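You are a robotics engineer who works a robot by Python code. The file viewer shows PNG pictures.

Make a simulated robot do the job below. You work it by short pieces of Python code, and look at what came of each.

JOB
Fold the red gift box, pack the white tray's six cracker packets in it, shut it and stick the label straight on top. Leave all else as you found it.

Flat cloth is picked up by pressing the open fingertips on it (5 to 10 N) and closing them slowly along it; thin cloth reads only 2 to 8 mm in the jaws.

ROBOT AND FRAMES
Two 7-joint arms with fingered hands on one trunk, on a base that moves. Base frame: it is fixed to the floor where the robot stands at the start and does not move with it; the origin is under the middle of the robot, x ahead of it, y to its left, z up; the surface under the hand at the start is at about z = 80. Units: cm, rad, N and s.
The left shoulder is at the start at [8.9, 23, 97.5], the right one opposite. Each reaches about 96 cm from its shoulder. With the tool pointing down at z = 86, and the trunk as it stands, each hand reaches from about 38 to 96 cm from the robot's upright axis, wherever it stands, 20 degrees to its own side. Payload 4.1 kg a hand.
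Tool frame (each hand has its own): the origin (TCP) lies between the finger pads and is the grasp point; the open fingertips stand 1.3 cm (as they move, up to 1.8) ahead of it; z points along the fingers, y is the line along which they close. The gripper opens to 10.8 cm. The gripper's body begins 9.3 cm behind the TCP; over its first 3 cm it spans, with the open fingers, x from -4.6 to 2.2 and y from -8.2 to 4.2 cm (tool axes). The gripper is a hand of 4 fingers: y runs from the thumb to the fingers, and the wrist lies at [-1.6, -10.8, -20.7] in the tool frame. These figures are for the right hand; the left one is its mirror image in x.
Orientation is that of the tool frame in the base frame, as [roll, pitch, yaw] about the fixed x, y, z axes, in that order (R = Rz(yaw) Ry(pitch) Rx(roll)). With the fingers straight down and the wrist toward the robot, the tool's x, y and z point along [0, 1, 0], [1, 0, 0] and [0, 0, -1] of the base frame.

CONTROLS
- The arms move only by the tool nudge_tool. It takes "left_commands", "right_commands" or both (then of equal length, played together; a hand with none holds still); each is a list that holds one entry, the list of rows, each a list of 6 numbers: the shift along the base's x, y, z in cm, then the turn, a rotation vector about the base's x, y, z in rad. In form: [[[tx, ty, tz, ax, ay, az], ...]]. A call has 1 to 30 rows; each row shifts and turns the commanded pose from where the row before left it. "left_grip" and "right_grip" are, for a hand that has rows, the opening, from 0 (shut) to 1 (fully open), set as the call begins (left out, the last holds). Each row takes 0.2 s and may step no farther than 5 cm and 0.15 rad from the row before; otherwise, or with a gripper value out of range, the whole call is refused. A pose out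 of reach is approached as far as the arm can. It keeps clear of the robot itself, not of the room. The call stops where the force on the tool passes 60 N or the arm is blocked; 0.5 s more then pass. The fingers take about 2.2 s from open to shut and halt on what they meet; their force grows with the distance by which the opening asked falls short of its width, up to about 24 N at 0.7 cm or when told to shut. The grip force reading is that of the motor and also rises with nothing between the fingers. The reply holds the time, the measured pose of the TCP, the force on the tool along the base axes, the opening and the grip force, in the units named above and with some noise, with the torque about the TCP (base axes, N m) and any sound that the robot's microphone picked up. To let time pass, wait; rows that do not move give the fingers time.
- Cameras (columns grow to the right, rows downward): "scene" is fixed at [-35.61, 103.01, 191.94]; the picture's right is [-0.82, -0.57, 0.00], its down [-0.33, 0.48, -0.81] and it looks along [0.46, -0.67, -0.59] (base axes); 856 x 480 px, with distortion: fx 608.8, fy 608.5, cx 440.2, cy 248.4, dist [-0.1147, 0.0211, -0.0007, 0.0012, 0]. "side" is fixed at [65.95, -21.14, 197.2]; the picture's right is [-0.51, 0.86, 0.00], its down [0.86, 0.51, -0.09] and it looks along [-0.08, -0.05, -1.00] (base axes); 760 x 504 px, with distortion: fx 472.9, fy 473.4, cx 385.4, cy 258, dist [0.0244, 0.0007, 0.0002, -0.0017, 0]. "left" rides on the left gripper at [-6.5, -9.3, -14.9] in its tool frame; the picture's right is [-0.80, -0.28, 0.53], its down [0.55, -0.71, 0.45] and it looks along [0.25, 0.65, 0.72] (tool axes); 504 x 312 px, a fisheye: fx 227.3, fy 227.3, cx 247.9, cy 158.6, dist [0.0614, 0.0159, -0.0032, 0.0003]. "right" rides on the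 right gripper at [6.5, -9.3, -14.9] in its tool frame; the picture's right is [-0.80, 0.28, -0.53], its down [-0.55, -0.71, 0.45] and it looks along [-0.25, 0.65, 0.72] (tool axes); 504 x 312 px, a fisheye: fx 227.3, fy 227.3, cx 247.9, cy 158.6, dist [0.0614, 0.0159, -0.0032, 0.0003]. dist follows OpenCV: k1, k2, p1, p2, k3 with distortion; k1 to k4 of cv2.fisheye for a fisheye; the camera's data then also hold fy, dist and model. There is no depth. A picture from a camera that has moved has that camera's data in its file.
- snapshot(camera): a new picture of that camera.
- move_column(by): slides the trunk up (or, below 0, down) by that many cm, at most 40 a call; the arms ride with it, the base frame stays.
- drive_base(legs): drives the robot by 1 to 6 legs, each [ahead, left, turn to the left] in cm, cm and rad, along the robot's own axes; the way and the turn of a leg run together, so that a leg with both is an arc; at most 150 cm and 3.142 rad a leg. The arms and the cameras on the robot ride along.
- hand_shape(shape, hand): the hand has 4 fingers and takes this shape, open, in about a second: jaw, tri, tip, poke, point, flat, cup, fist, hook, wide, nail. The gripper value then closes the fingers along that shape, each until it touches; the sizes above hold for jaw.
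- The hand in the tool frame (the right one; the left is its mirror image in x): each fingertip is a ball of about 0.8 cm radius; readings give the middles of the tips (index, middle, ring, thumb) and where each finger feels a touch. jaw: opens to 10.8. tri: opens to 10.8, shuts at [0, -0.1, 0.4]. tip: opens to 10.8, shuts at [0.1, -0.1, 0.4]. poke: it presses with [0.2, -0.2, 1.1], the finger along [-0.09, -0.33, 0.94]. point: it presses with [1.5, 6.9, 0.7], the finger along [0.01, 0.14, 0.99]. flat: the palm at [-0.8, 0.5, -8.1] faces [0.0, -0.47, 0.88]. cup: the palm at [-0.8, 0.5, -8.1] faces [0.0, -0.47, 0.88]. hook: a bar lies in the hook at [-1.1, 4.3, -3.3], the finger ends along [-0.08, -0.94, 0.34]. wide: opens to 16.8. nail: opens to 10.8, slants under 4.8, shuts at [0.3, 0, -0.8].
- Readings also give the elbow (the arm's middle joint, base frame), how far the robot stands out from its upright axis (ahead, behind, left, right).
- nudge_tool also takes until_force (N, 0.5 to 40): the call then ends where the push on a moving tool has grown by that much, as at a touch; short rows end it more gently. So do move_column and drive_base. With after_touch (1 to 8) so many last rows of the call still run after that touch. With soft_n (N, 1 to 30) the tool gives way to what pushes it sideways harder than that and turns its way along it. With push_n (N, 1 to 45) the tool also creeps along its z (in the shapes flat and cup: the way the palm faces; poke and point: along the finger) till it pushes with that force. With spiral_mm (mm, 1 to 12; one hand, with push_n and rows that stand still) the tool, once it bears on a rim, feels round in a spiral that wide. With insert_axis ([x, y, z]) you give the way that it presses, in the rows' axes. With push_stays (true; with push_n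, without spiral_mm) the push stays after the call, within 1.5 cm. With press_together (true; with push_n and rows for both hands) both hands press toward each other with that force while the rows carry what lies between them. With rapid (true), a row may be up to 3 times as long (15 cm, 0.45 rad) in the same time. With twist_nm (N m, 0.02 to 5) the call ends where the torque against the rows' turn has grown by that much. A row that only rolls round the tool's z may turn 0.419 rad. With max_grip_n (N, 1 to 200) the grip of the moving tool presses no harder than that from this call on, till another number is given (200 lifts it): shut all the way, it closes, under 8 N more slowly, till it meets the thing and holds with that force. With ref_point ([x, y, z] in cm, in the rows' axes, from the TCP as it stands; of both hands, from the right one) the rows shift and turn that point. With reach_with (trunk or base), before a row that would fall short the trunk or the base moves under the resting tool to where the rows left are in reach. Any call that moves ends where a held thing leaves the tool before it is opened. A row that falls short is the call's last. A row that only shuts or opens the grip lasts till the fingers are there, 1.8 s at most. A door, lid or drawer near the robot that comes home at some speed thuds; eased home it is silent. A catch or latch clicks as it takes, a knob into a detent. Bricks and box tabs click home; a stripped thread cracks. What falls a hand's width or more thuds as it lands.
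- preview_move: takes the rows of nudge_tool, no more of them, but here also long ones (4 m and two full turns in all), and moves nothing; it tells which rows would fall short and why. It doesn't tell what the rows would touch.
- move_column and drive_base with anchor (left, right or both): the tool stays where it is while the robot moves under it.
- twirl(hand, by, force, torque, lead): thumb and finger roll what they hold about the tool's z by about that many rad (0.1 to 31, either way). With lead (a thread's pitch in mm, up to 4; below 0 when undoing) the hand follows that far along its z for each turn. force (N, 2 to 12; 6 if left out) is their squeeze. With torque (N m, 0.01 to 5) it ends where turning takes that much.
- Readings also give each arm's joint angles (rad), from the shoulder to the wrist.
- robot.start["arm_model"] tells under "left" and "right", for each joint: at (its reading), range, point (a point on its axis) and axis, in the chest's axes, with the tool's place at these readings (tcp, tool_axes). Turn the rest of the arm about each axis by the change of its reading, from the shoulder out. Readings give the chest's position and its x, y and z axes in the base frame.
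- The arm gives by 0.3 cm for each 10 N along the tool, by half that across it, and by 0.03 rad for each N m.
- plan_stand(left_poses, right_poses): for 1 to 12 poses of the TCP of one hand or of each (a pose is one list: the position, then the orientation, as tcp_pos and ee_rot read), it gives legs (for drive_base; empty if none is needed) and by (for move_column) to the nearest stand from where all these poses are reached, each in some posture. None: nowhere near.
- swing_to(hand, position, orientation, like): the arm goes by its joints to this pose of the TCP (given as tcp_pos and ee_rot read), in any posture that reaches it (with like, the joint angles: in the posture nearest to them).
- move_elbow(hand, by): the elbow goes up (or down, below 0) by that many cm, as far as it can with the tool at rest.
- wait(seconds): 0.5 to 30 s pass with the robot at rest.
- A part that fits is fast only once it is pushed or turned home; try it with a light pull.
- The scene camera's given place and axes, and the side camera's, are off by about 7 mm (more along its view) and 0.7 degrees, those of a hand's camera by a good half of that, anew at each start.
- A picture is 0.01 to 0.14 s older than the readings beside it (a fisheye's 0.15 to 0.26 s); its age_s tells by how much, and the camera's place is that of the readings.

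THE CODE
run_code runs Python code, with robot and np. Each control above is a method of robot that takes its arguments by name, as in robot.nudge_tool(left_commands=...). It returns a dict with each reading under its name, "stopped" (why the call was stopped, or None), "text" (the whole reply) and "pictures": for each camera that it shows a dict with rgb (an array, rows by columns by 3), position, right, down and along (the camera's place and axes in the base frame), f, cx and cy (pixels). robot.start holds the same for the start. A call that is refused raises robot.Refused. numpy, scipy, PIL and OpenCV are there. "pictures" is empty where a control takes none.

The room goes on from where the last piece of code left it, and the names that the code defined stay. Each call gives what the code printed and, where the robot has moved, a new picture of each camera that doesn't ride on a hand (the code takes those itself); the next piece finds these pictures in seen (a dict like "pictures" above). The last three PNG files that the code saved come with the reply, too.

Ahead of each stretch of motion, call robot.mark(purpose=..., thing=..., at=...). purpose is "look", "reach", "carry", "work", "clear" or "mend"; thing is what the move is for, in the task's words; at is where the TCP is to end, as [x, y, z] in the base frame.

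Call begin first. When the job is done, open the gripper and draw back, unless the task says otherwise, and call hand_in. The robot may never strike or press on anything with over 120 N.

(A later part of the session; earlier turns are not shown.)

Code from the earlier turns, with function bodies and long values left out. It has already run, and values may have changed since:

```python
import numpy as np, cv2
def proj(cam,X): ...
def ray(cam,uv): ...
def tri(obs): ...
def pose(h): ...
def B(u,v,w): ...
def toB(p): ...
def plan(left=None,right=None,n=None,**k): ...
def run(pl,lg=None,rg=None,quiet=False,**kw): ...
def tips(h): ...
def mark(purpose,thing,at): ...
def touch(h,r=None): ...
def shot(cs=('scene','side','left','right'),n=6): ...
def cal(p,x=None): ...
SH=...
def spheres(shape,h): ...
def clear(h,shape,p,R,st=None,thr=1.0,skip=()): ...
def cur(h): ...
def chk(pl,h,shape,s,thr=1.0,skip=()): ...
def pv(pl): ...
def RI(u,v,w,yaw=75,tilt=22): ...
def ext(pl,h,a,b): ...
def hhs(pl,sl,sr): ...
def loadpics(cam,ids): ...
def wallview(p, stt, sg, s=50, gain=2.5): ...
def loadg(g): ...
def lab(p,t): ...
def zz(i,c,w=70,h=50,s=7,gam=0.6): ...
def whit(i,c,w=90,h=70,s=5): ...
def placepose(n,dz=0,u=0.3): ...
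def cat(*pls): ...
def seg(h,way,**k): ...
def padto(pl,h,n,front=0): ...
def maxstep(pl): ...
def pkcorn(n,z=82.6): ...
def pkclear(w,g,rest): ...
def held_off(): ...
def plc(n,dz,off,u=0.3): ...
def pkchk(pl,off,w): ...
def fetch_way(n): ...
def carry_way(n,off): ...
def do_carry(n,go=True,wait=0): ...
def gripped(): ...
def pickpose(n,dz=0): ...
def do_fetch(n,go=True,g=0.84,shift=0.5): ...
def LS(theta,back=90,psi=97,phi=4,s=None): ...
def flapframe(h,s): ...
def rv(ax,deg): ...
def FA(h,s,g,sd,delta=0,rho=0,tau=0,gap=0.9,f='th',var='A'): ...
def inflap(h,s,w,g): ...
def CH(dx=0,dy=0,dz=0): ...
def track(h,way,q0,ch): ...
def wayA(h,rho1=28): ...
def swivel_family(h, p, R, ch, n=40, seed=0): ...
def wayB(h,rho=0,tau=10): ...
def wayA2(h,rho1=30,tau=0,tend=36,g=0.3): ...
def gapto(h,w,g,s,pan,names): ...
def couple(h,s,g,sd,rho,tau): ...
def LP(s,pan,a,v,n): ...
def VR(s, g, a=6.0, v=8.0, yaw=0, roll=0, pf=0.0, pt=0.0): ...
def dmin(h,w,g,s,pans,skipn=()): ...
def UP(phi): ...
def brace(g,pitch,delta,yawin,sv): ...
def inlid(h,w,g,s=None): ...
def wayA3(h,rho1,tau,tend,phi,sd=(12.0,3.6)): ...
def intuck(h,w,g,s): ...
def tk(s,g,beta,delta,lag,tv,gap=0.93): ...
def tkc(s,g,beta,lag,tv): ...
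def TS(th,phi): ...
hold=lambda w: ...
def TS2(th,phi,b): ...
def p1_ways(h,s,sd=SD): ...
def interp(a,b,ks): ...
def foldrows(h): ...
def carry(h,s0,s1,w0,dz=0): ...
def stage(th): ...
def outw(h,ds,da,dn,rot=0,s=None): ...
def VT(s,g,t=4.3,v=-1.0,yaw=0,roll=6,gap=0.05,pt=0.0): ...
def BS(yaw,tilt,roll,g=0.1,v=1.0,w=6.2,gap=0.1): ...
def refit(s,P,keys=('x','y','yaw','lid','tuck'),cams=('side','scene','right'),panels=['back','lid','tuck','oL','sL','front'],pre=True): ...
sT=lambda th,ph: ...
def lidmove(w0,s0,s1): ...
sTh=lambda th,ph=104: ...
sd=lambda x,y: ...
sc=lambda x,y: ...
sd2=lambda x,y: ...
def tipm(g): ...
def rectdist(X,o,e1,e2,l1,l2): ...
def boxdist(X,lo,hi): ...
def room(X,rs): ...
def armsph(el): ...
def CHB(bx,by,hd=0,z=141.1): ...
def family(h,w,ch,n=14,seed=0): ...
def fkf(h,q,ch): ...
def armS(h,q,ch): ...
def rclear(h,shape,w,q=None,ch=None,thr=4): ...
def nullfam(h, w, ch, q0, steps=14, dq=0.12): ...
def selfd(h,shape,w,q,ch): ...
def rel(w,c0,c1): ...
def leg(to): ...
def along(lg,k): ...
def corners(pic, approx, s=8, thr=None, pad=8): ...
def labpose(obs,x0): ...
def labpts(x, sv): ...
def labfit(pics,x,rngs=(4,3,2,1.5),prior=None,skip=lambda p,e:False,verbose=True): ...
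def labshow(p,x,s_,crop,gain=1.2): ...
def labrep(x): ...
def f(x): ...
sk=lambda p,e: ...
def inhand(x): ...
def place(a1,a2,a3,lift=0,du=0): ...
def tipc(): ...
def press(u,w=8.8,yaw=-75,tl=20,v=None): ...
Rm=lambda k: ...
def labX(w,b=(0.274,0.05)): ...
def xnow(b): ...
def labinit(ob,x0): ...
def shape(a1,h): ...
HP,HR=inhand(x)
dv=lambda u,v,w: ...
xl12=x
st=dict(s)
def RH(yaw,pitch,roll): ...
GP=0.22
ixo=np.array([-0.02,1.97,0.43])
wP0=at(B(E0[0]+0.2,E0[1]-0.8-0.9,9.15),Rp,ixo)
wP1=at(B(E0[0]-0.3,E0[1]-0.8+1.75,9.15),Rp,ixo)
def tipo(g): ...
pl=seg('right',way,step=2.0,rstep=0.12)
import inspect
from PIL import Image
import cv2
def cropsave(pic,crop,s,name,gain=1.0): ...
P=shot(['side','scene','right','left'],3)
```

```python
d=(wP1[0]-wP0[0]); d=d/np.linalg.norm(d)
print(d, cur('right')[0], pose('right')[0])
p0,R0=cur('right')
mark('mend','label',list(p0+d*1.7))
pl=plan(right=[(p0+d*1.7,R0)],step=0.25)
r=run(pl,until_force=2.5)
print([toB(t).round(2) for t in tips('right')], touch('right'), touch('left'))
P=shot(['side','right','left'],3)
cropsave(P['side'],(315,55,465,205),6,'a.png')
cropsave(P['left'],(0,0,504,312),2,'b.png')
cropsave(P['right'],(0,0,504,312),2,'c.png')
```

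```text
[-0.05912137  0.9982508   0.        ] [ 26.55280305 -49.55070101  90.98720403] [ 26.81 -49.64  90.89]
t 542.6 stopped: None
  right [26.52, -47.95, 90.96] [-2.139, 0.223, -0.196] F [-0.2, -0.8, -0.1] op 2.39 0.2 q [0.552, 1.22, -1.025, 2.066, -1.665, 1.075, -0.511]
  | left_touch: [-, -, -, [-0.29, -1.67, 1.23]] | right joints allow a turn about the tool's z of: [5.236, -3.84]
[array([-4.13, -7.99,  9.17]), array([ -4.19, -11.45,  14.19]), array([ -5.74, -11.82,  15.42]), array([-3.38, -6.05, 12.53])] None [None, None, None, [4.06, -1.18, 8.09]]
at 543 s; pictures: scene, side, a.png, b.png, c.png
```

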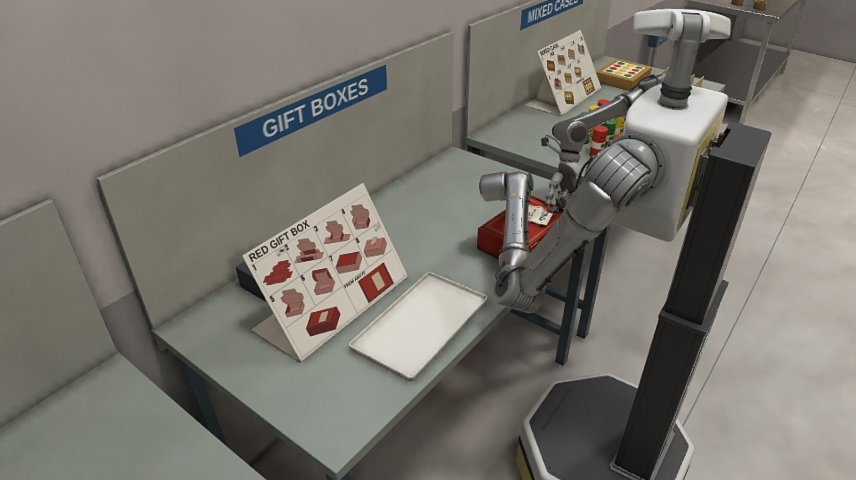

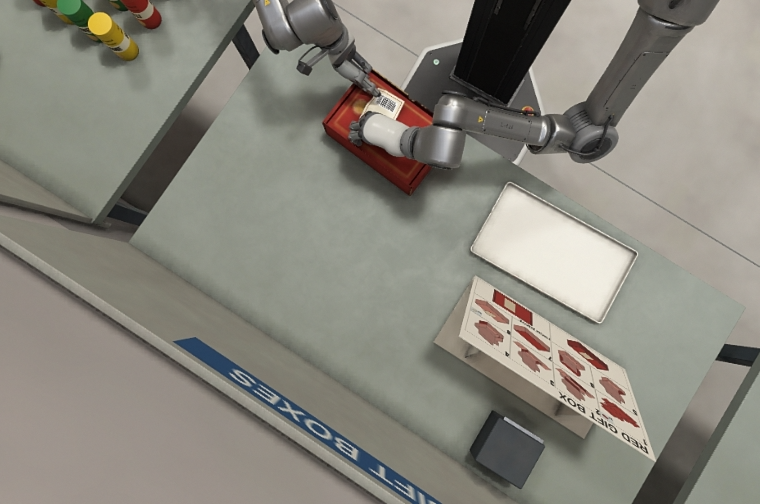

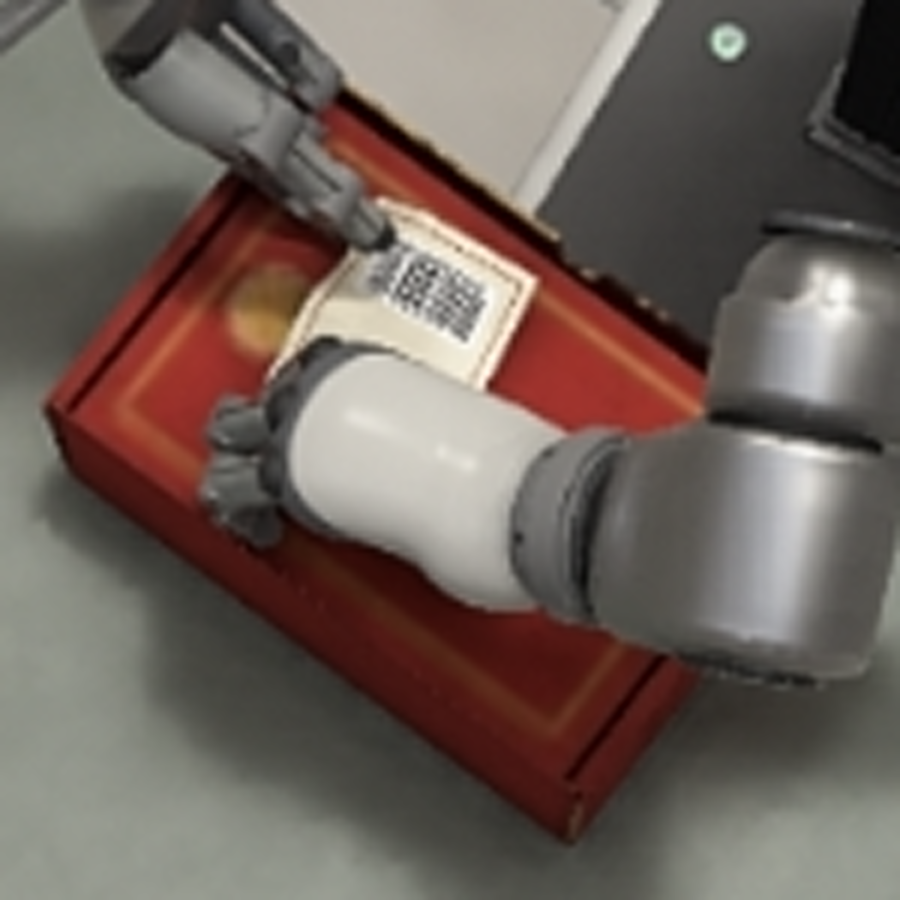

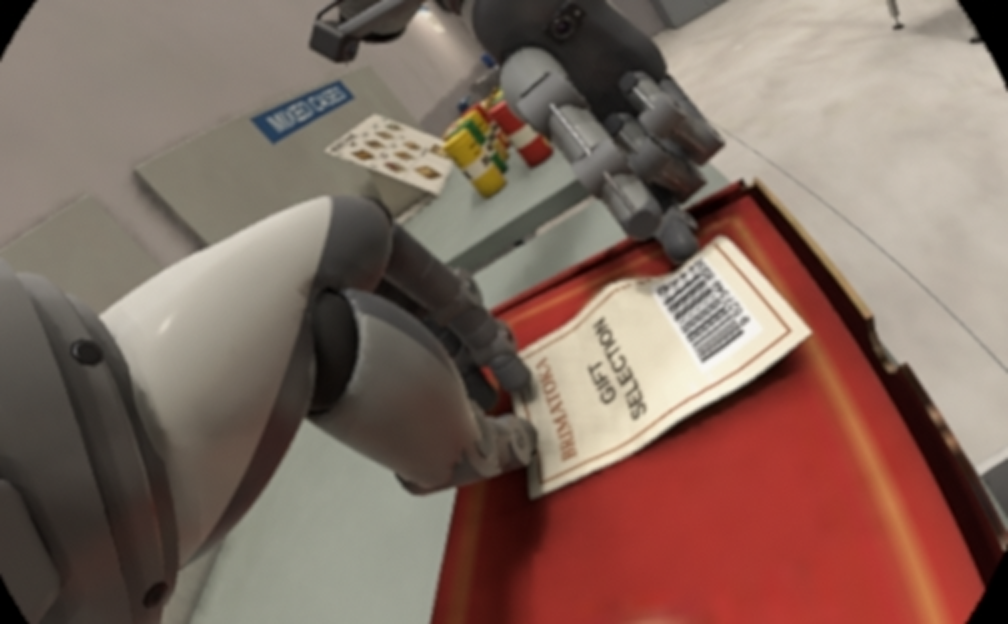

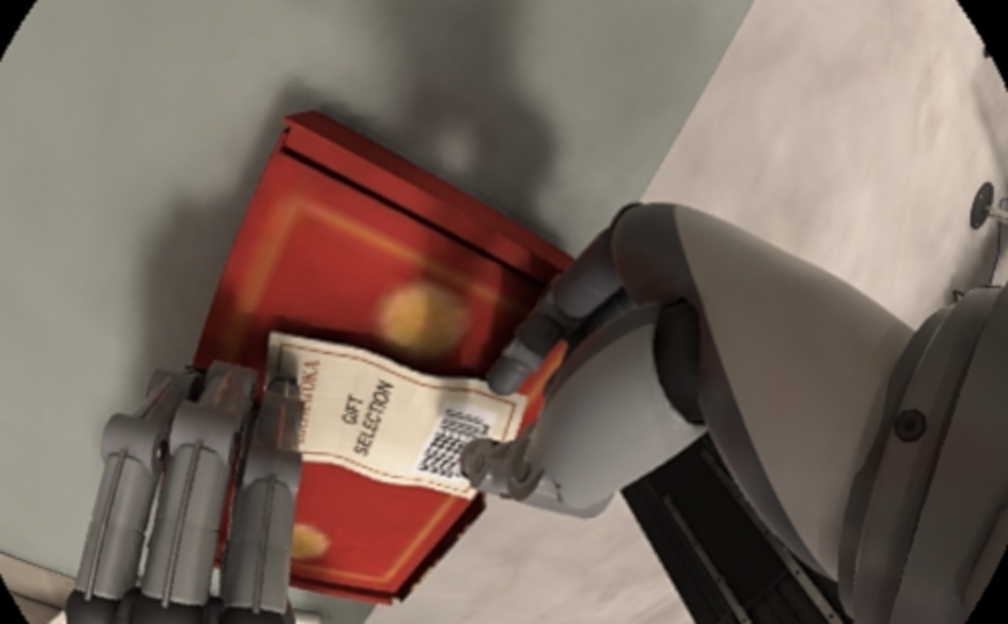

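```python
Pk=P
cropsave(P['left'],(240,100,420,260),5.5,'a.png')
cropsave(P['right'],(115,145,285,265),6,'b.png')
print(xl12)
import dis
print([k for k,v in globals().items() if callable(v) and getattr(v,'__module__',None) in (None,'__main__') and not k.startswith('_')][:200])
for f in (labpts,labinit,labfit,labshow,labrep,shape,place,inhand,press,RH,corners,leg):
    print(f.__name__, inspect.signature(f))
```

```text
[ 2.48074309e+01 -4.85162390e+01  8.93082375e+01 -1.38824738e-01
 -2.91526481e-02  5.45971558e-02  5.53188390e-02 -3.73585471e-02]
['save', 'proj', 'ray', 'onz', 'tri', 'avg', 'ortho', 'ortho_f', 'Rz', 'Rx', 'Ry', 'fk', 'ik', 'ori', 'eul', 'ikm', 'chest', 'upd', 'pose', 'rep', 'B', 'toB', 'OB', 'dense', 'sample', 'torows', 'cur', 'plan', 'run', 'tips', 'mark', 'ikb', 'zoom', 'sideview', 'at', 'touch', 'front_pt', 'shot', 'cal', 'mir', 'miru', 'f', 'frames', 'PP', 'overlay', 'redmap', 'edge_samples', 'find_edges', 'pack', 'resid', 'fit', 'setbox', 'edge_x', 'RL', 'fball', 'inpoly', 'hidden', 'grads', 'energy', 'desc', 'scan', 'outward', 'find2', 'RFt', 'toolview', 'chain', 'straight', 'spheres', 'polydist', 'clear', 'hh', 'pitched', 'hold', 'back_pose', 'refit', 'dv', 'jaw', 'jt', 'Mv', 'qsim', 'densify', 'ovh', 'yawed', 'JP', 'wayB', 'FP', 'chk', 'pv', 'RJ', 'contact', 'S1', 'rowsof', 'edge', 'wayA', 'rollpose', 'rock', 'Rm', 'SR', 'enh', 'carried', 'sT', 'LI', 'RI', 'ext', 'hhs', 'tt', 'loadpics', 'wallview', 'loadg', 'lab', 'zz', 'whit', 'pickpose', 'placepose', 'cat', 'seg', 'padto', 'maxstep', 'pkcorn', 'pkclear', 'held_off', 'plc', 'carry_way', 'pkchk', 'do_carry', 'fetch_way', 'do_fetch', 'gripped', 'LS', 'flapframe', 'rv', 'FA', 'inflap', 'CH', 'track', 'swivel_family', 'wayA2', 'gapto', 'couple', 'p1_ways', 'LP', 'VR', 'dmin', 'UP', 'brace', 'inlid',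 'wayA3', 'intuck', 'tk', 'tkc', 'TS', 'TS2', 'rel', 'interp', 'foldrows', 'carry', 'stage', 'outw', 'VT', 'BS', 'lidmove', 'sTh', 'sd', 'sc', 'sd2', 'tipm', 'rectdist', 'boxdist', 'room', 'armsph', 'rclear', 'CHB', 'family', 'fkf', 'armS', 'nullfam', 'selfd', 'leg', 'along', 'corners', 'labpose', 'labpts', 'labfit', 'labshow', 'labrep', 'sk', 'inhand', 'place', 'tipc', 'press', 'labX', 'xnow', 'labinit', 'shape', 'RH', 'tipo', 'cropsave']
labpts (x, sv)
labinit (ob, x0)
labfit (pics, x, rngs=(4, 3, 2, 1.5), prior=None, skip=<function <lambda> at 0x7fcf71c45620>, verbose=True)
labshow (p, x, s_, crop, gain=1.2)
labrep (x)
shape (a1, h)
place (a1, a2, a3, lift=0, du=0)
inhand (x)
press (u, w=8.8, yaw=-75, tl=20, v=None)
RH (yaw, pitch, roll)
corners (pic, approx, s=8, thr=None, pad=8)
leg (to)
at 543 s; pictures: a.png, b.png
```

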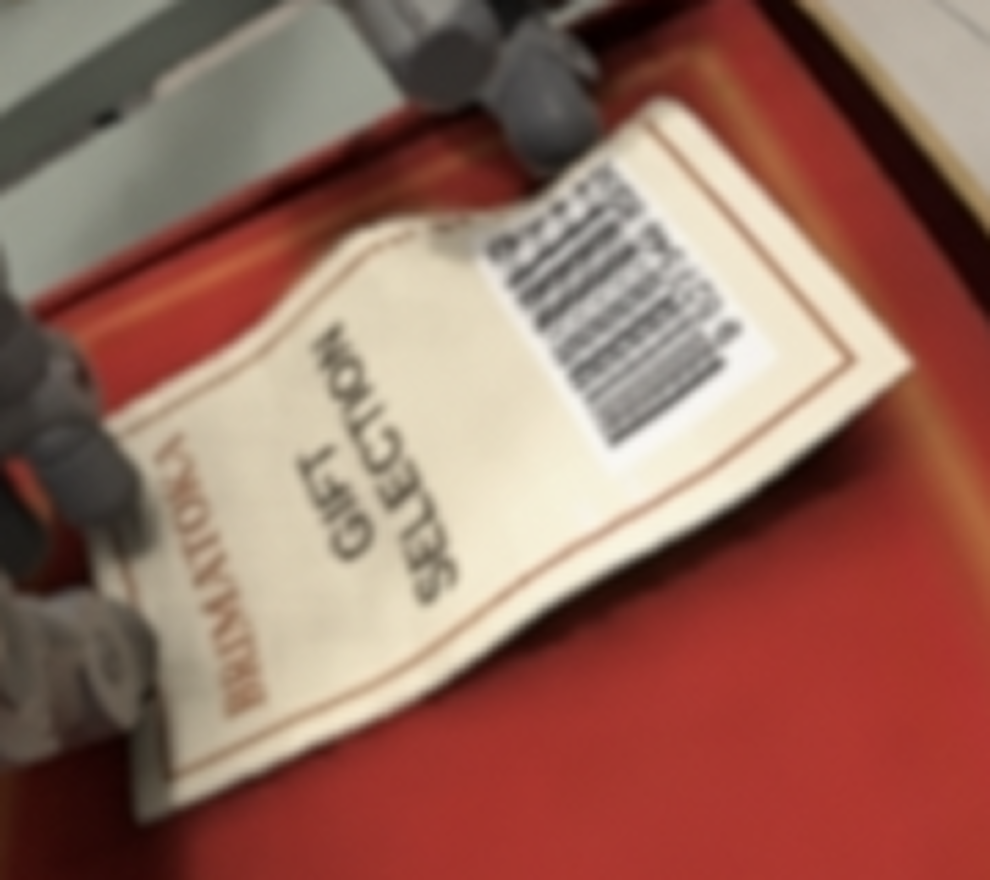

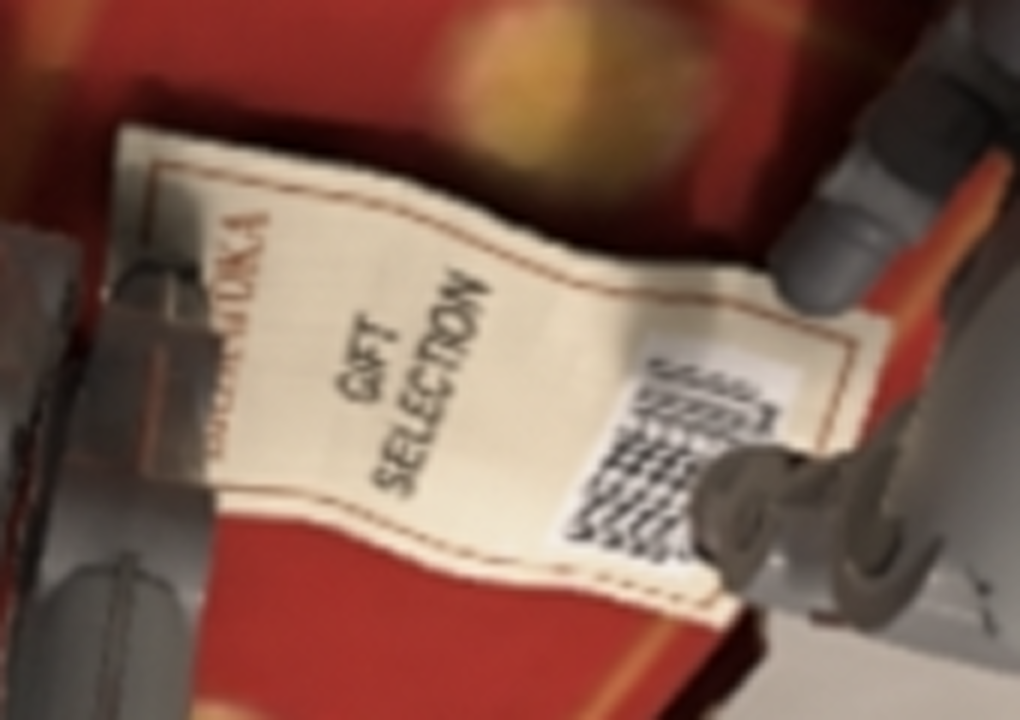

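```python
print('HP',HP,'\nHR',HR)
p0,R0=cur('right')
ti=toB(tips('right')[0]); print(ti)
# back off, then down to just above the lid near the label's near-right corner
tgt=np.array([-4.55,-9.25,8.72])
dd=tgt-ti
pa=p0+dv(dd[0]*0.5,dd[1]*0.8,0); pb=p0+dv(*dd)
mark('mend','label',list(pb))
pl=plan(right=[(pa,R0),(pb,R0)],step=0.4)
r=run(pl,until_force=2.0)
print([toB(t).round(2) for t in tips('right')], touch('right'), touch('left'))
P=shot(['side','scene','right','left'],3)
cropsave(P['left'],(240,100,420,260),5.5,'a.png')
cropsave(P['right'],(115,145,285,265),6,'b.png')
```

```text
HP [-1.11148525 -0.25265179 -1.39004349] 
HR [[ 0.99499319  0.06178685 -0.07855535]
 [-0.07705419 -0.02631808 -0.99667949]
 [-0.06364911  0.99774232 -0.02142537]]
[-4.13124474 -7.99122925  9.1689437 ]
t 544.3 stopped: None
  right [25.92, -49.17, 90.54] [-2.139, 0.223, -0.196] F [-0.2, 0.5, 0.0] op 2.39 0.0 q [0.527, 1.248, -1.021, 2.066, -1.656, 1.058, -0.545]
  | left_touch: [-, -, -, [-0.29, -1.66, 1.31]] | right joints allow a turn about the tool's z of: [5.411, -3.84]
[array([-4.57, -9.28,  8.75]), array([ -4.63, -12.74,  13.77]), array([ -6.18, -13.11,  15.  ]), array([-3.82, -7.33, 12.11])] None [None, None, None, [4.07, -1.2, 8.03]]
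at 544 s; pictures: scene, side, a.png, b.png
```

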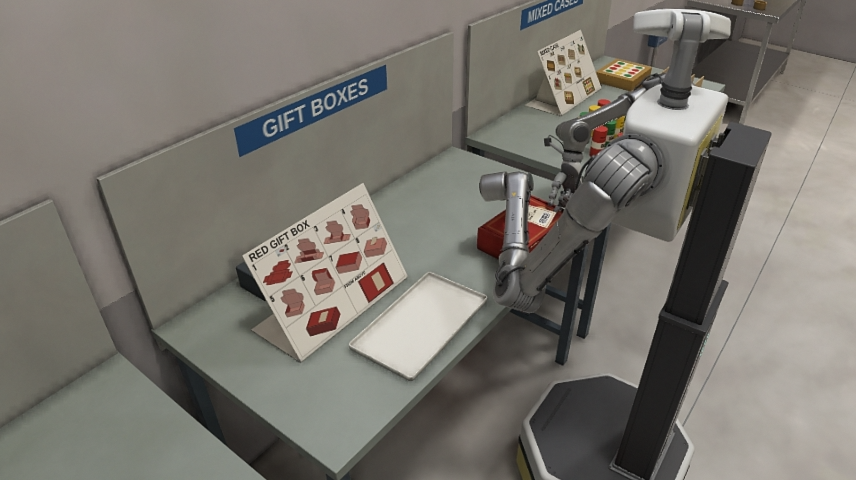

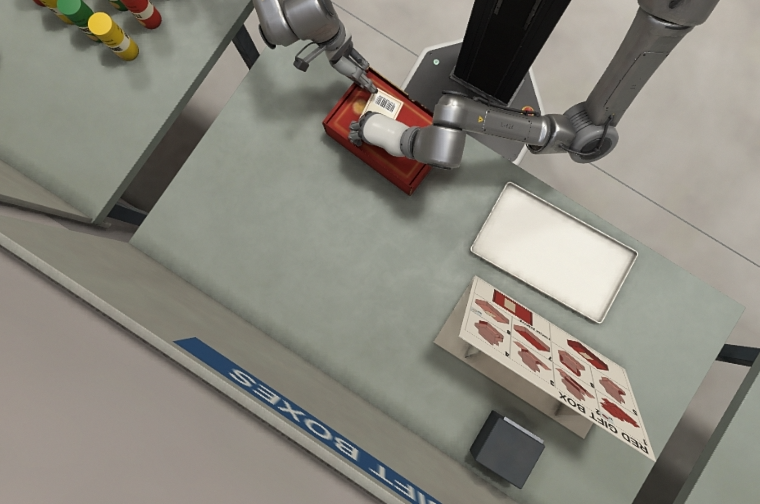

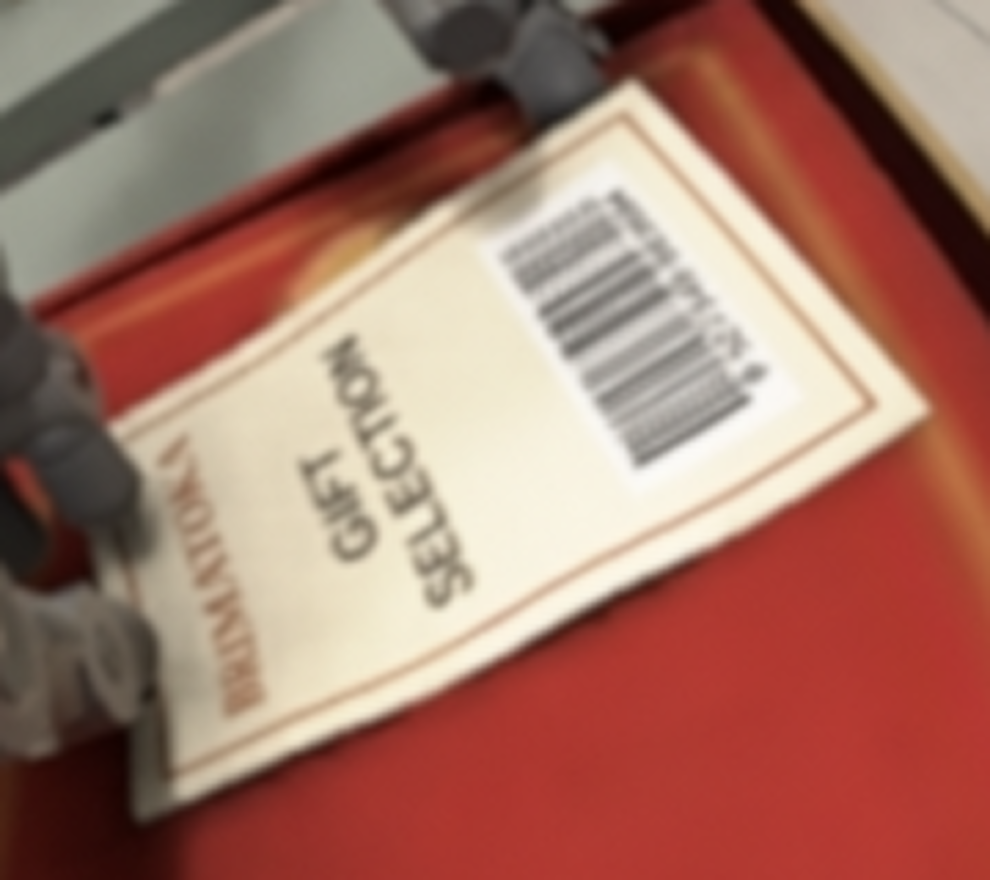

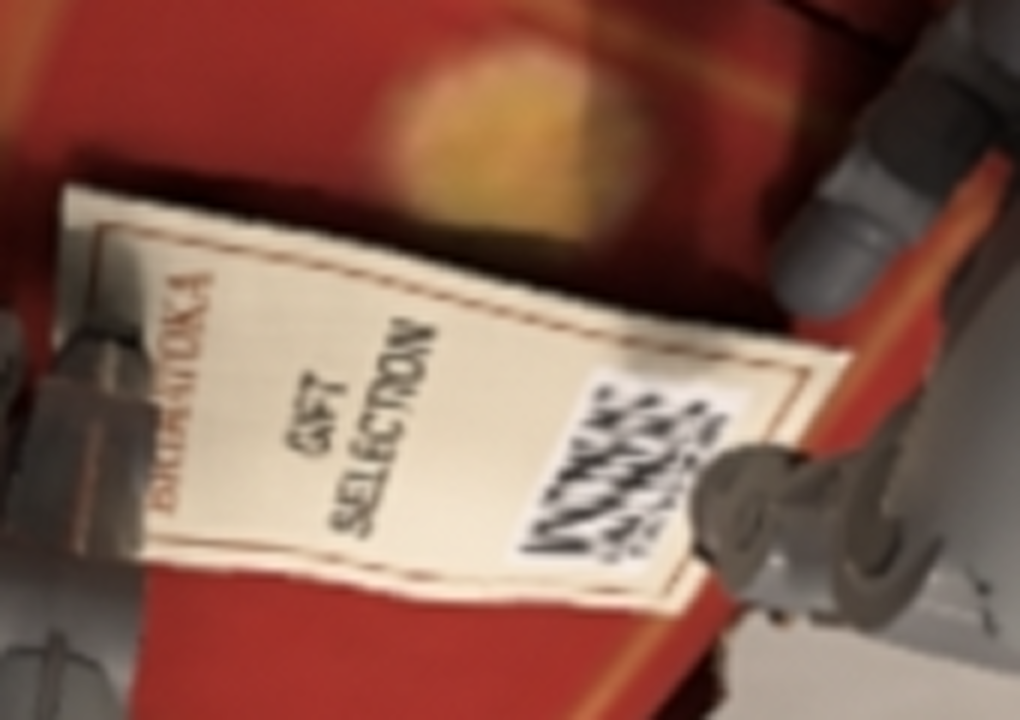

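```python
cl,cr=cal(P['left']),cal(P['right'])
ix=tips('right')[0]
def tocrop(uv,crop,s): return ((uv[0]+0.5-crop[0])*s-0.5,(uv[1]+0.5-crop[1])*s-0.5)
def fromcrop(xy,crop,s): return ((xy[0]+0.5)/s-0.5+crop[0],(xy[1]+0.5)/s-0.5+crop[1])
cL=(240,100,420,260); cR=(115,145,285,265)
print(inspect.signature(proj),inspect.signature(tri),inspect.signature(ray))
print('ball L',tocrop(np.ravel(proj(cl,ix)),cL,5.5),'ball R',tocrop(np.ravel(proj(cr,ix)),cR,6))
for nm,a,b in [('near-right',(640,78),(853,355)),('near-left',(932,408),(680,615))]:
    X=tri([(cl,fromcrop(a,cL,5.5)),(cr,fromcrop(b,cR,6))]) 
    print(nm,X, toB(X[0] if isinstance(X,tuple) else X))
print(toB(cl['position']),toB(cr['position']))
```

```text
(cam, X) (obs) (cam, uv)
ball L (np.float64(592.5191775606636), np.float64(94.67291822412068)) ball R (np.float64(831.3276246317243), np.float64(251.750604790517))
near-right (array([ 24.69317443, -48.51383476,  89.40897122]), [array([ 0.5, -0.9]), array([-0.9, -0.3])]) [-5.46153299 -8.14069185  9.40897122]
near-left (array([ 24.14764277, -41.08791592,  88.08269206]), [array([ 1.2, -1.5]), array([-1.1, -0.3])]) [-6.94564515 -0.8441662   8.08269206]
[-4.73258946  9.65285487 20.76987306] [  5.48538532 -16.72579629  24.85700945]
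at 544 s; pictures: none, as the robot has not moved
```

```python
p0,R0=cur('right')
pa=p0+dv(0.0,0.4,-0.1); pb=p0+dv(0.0,2.1,-0.1)
mark('mend','label',list(pb))
pl=plan(right=[(pa,R0),(pb,R0)],step=0.3)
r=run(pl,until_force=2.5)
print([toB(t).round(2) for t in tips('right')], touch('right'), touch('left'))
P=shot(['side','scene','right','left'],3)
cropsave(P['left'],(240,100,420,260),5.5,'a.png')
cropsave(P['right'],(115,125,285,265),6,'b.png')
```

```text
t 546.7 stopped: None
  right [26.21, -47.0, 90.43] [-2.14, 0.222, -0.198] F [-0.4, -0.3, 0.4] op 2.49 0.1 q [0.553, 1.194, -1.031, 2.068, -1.695, 1.079, -0.483]
  | left_touch: [-, -, -, [-0.33, -1.67, 1.34]] | right joints allow a turn about the tool's z of: [6.283, -3.84]
[array([-4.56, -7.09,  8.64]), array([ -4.63, -10.55,  13.66]), array([ -6.18, -10.91,  14.89]), array([-3.8 , -5.14, 12.  ])] None [None, None, None, [3.98, -1.28, 7.99]]
at 547 s; pictures: scene, side, a.png, b.png
```

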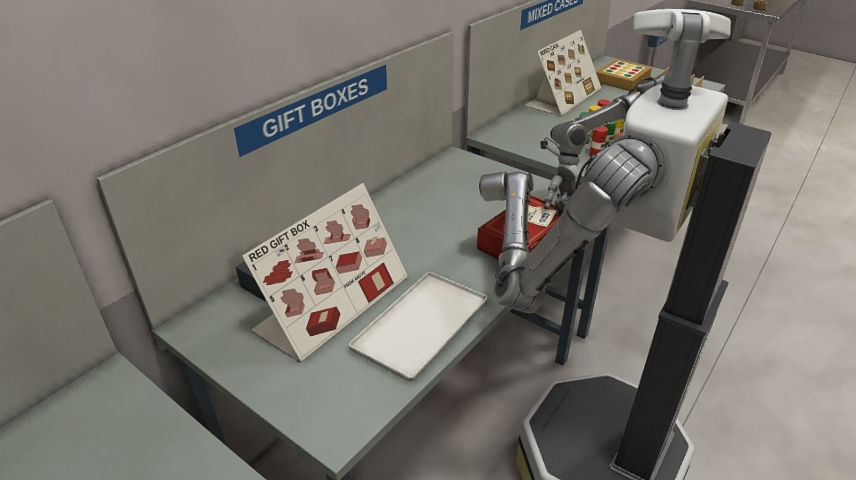

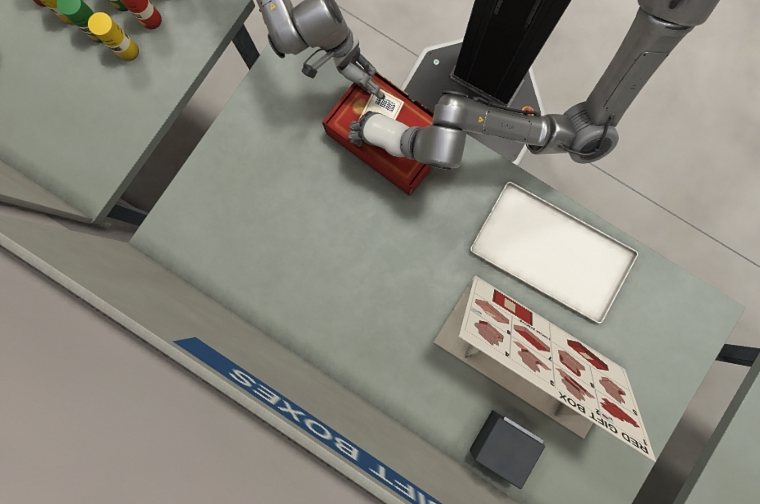

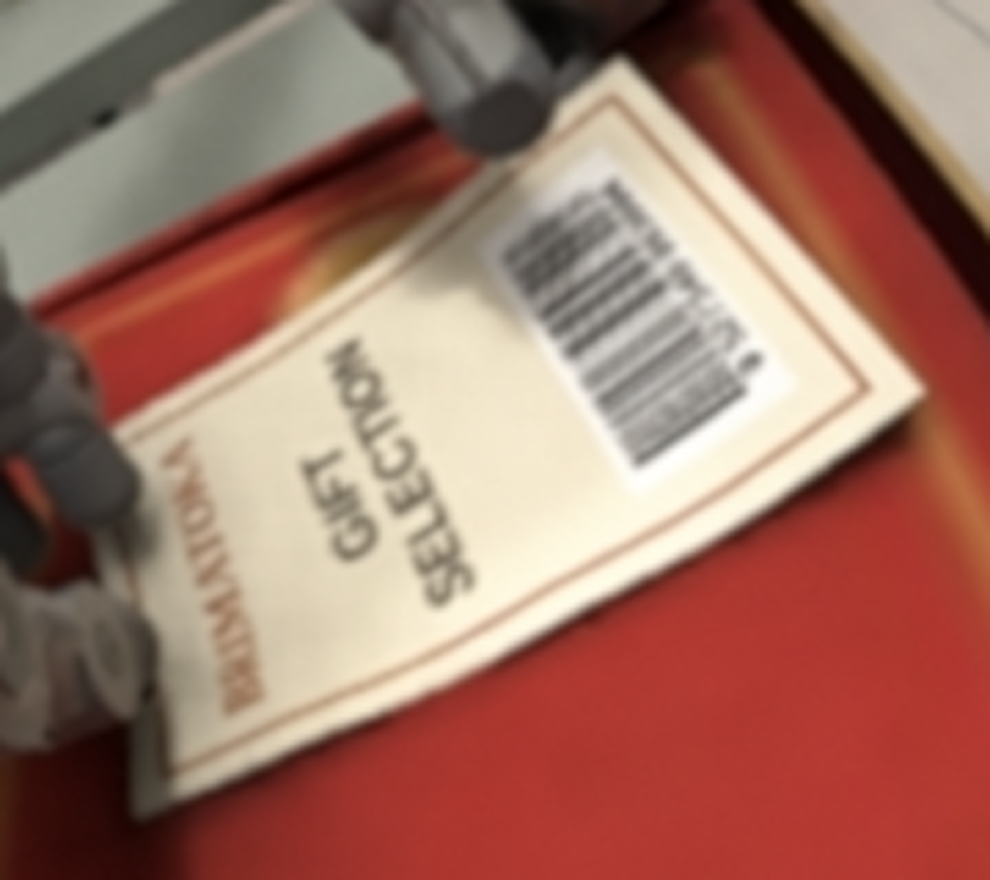

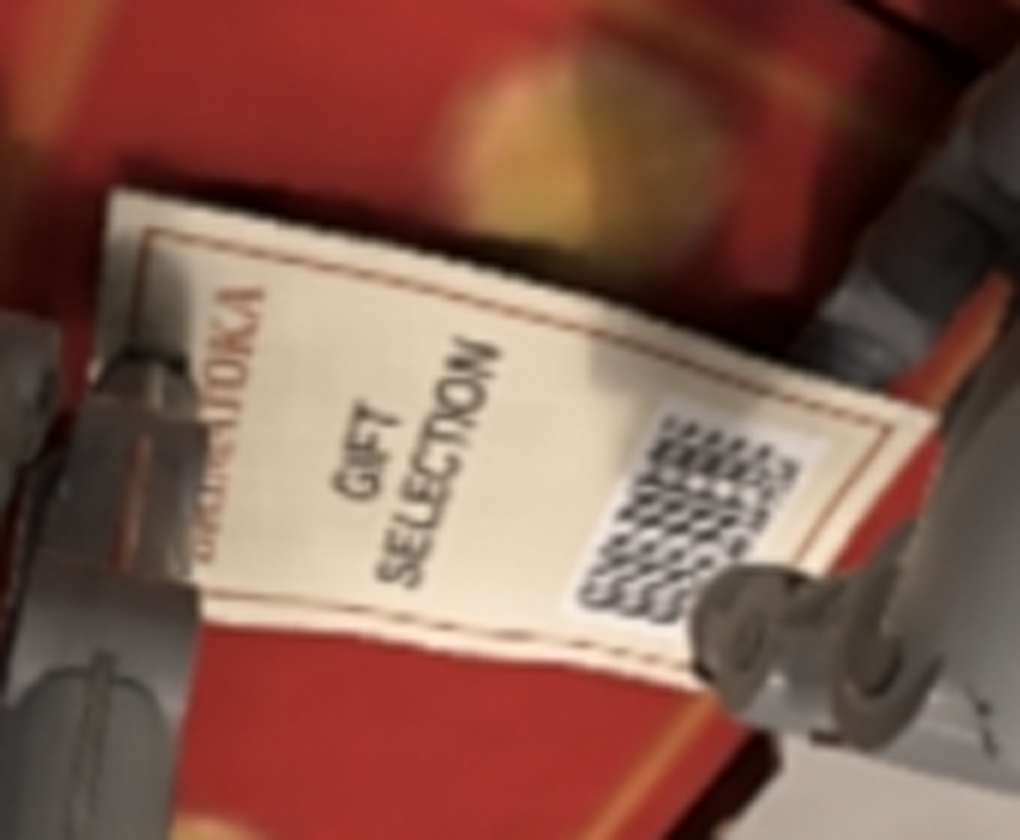

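```python
FRc=B(5.96,-6.07,9.32); FLc=B(4.61,1.36,8.26); NRc=B(-5.35,-8.13,9.31)
ex=(FRc-NRc)/np.linalg.norm(FRc-NRc); ey=FLc-FRc; ey-=ex*(ey@ex); ey/=np.linalg.norm(ey); RFar=np.c_[ex,ey,np.cross(ex,ey)]
SG=11.5/3
def RyD(a):
    a=np.radians(a); return np.array([[np.cos(a),0,np.sin(a)],[0,1,0],[-np.sin(a),0,np.cos(a)]])
def nearseg(FR,RF,a3,a2,a1):
    c=np.array(FR,float)
    for a in (a3,a2,a1): c=c-SG*(RF@RyD(a))[:,0]
    return c,RF@RyD(a1)
def handfor(c,Rn,hp,hr):
    R=Rn@hr.T; return c-R@hp,R
HP2=np.array([-1.7,-0.15,-1.1])
HR0=np.array([[1,0,0],[0,0,-1],[0,1,0]],float)
def ontip(ixp):
    best=None
    for k in np.arange(-5,70,0.25):
        c,Rn=nearseg(FRc,RFar,0,0.7*k,k); q=Rn.T@(ixp-c)
        e=abs(q[2]+0.82)
        if best is None or e<best[0]: best=(e,k,q)
    return best[1],best[2][:2].round(2)
print(ontip(tips('right')[0]))
p0,R0=cur('right')
for (a2,a1) in [(18,28),(22,33),(26,38)]:
    c,Rn=nearseg(FRc,RFar,0,a2,a1); p1,R1=handfor(c,Rn,HP2,HR)
    print(a2,a1,toB(p1).round(2),np.degrees(np.arcsin(-R1[2,2])).round(1),ontip(p1+R1@ixo))
    try: print(clear('right','tip',p1,R1,st,1.5))
    except Exception as e: print(e)
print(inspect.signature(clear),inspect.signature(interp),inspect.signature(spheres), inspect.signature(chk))
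print(clear('right','tip',p0,R0,st,1.5))
```

```text
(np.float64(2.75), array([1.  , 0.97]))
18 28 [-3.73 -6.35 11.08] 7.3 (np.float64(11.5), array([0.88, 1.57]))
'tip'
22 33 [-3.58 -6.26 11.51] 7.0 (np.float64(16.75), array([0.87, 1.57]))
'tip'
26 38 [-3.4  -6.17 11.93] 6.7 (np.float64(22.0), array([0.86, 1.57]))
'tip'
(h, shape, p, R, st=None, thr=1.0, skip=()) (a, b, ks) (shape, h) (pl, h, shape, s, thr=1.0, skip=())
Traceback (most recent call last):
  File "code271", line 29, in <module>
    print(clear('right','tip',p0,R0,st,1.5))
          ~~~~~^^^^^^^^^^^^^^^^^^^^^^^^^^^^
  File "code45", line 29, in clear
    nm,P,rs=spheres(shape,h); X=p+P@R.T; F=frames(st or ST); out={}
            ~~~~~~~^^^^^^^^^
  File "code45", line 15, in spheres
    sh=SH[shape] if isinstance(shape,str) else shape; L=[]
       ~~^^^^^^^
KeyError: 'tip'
at 547 s; pictures: none, as the robot has not moved
```

```python
print(SH.keys()); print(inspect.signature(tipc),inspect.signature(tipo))
o=tipo(0.22); print(type(o), o if not isinstance(o,dict) else {k:np.round(v,2).tolist() for k,v in o.items()})
for nm,(p,R) in [('now',(p0,R0))]+[((a2,a1),handfor(*nearseg(FRc,RFar,0,a2,a1),HP2,HR)) for a2,a1 in [(18,28),(22,33),(26,38),(30,45)]]:
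    print(nm,'open',clear('right',tipo(0.22),p,R,st,1.5))
    print(nm,'shut',clear('right',tipc(),p,R,st,1.5))
```

```text
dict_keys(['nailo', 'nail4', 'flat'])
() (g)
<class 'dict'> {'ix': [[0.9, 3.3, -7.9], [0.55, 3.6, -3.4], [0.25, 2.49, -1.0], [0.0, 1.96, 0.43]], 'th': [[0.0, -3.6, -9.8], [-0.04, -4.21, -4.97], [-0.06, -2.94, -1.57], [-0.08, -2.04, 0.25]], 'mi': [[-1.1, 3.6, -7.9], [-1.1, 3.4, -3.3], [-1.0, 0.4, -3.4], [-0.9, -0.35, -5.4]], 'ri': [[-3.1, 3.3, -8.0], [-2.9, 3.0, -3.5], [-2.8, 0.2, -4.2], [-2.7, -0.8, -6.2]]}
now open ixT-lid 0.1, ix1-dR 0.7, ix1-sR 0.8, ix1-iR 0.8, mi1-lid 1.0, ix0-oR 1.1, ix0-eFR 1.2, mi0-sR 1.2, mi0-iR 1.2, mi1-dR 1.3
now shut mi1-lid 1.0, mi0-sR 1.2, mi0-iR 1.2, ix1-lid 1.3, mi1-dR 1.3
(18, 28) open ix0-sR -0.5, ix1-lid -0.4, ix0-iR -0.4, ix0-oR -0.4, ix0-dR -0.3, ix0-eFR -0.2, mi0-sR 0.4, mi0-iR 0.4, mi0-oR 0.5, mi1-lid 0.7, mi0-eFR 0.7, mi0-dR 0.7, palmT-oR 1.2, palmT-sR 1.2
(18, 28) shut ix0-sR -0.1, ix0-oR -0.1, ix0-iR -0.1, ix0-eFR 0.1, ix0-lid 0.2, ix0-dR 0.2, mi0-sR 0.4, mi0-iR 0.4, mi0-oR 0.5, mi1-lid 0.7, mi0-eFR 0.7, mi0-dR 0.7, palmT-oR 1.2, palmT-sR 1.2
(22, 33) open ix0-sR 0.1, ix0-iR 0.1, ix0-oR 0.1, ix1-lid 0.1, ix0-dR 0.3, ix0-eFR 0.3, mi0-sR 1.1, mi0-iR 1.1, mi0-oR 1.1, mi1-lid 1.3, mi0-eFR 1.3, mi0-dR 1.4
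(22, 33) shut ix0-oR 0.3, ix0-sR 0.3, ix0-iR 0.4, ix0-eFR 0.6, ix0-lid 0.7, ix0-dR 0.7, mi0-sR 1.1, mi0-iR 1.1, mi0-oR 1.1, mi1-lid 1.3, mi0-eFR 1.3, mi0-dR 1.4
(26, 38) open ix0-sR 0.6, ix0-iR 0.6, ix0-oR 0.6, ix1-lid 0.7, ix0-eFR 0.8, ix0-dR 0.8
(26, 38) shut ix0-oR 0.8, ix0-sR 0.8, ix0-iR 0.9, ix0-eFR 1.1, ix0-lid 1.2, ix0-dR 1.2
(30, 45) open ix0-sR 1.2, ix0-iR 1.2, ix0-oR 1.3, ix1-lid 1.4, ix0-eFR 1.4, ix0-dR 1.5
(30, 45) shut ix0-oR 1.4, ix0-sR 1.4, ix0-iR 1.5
at 547 s; pictures: none, as the robot has not moved
```

```python
p0,R0=cur('right')
p1,R1=handfor(*nearseg(FRc,RFar,0,28,41),HP2,HR)
from scipy.spatial.transform import Rotation as Rot
rvv=Rot.from_matrix(R1@R0.T).as_rotvec()
i0=p0+R0@ixo; i1=p1+R1@ixo
W=[]
for k in np.linspace(0,1,8)[1:]:
    R=Rot.from_rotvec(rvv*k**1.2).as_matrix()@R0
    i=i0+(i1-i0)*np.array([k,k,k**0.8])
    W.append((i-R@ixo,R)); print(ontip(i),clear('right',tipo(0.22),W[-1][0],R,st,0.6))
pl={'right':None}
pl=plan(right=W,step=3,rstep=0.15)
print(pv(pl), maxstep(pl) if callable(maxstep) else '')
```

```text
(np.float64(7.25), array([0.91, 1.05])) ixT-lid 0.5
(np.float64(10.75), array([0.93, 1.13])) 
(np.float64(14.0), array([0.94, 1.22])) 
(np.float64(17.0), array([0.93, 1.3 ])) 
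(np.float64(19.75), array([0.91, 1.39])) 
(np.float64(22.5), array([0.89, 1.48])) 
(np.float64(25.0), array([0.85, 1.57])) 
7 rows: every row is in reach
right fingertips at the last pose, as now bent (base frame): [[25.8, -46.8, 90.7], [27.4, -51.8, 93.6], [26.5, -52.6, 95.3], [28.5, -46.2, 93.5]]
True {'right': (0.43, 0.129, 7)}
at 547 s; pictures: scene, side
```

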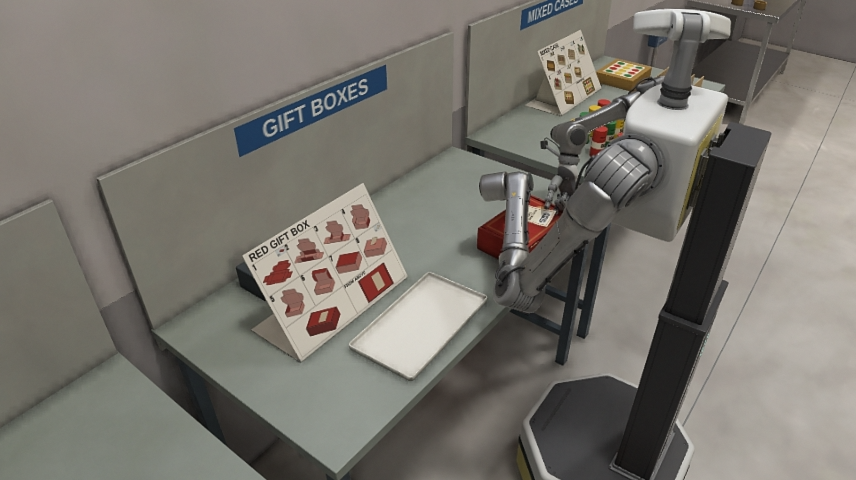

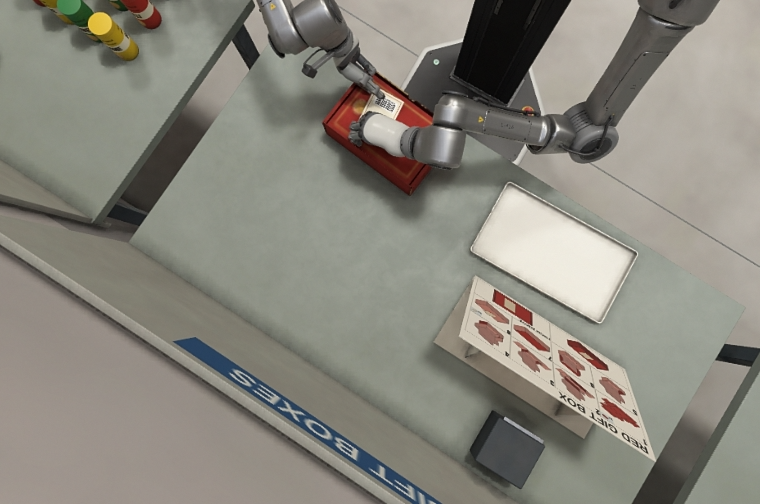

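```python
pl=plan(right=W,step=3,rstep=0.07)
mark('mend','label',list(W[-1][0]))
r=run(pl)
print([toB(t).round(2) for t in tips('right')], touch('right'), touch('left'))
P=shot(['side','scene','right','left'],3)
cropsave(P['left'],(220,70,420,260),5,'a.png')
cropsave(P['right'],(95,125,295,285),5,'b.png')
cropsave(P['side'],(315,55,465,205),6,'c.png')
```

```text
t 549.5 stopped: None
  right [27.18, -46.88, 92.02] [-1.731, 0.796, -0.002] F [0.4, 0.5, -0.1] op 2.48 0.1 q [0.452, 1.054, -0.984, 1.641, -1.005, 1.344, -0.955]
  | left_touch: [-, -, -, [-0.4, -1.65, 1.25]] | right joints allow a turn about the tool's z of: [4.189, -2.094]
[array([-4.57, -6.26, 10.63]), array([ -2.34, -11.16,  13.51]), array([ -3.03, -12.02,  15.19]), array([-1.94, -5.46, 13.48])] None [None, None, None, [3.91, -1.29, 8.1]]
at 550 s; pictures: scene, side, a.png, b.png, c.png
```

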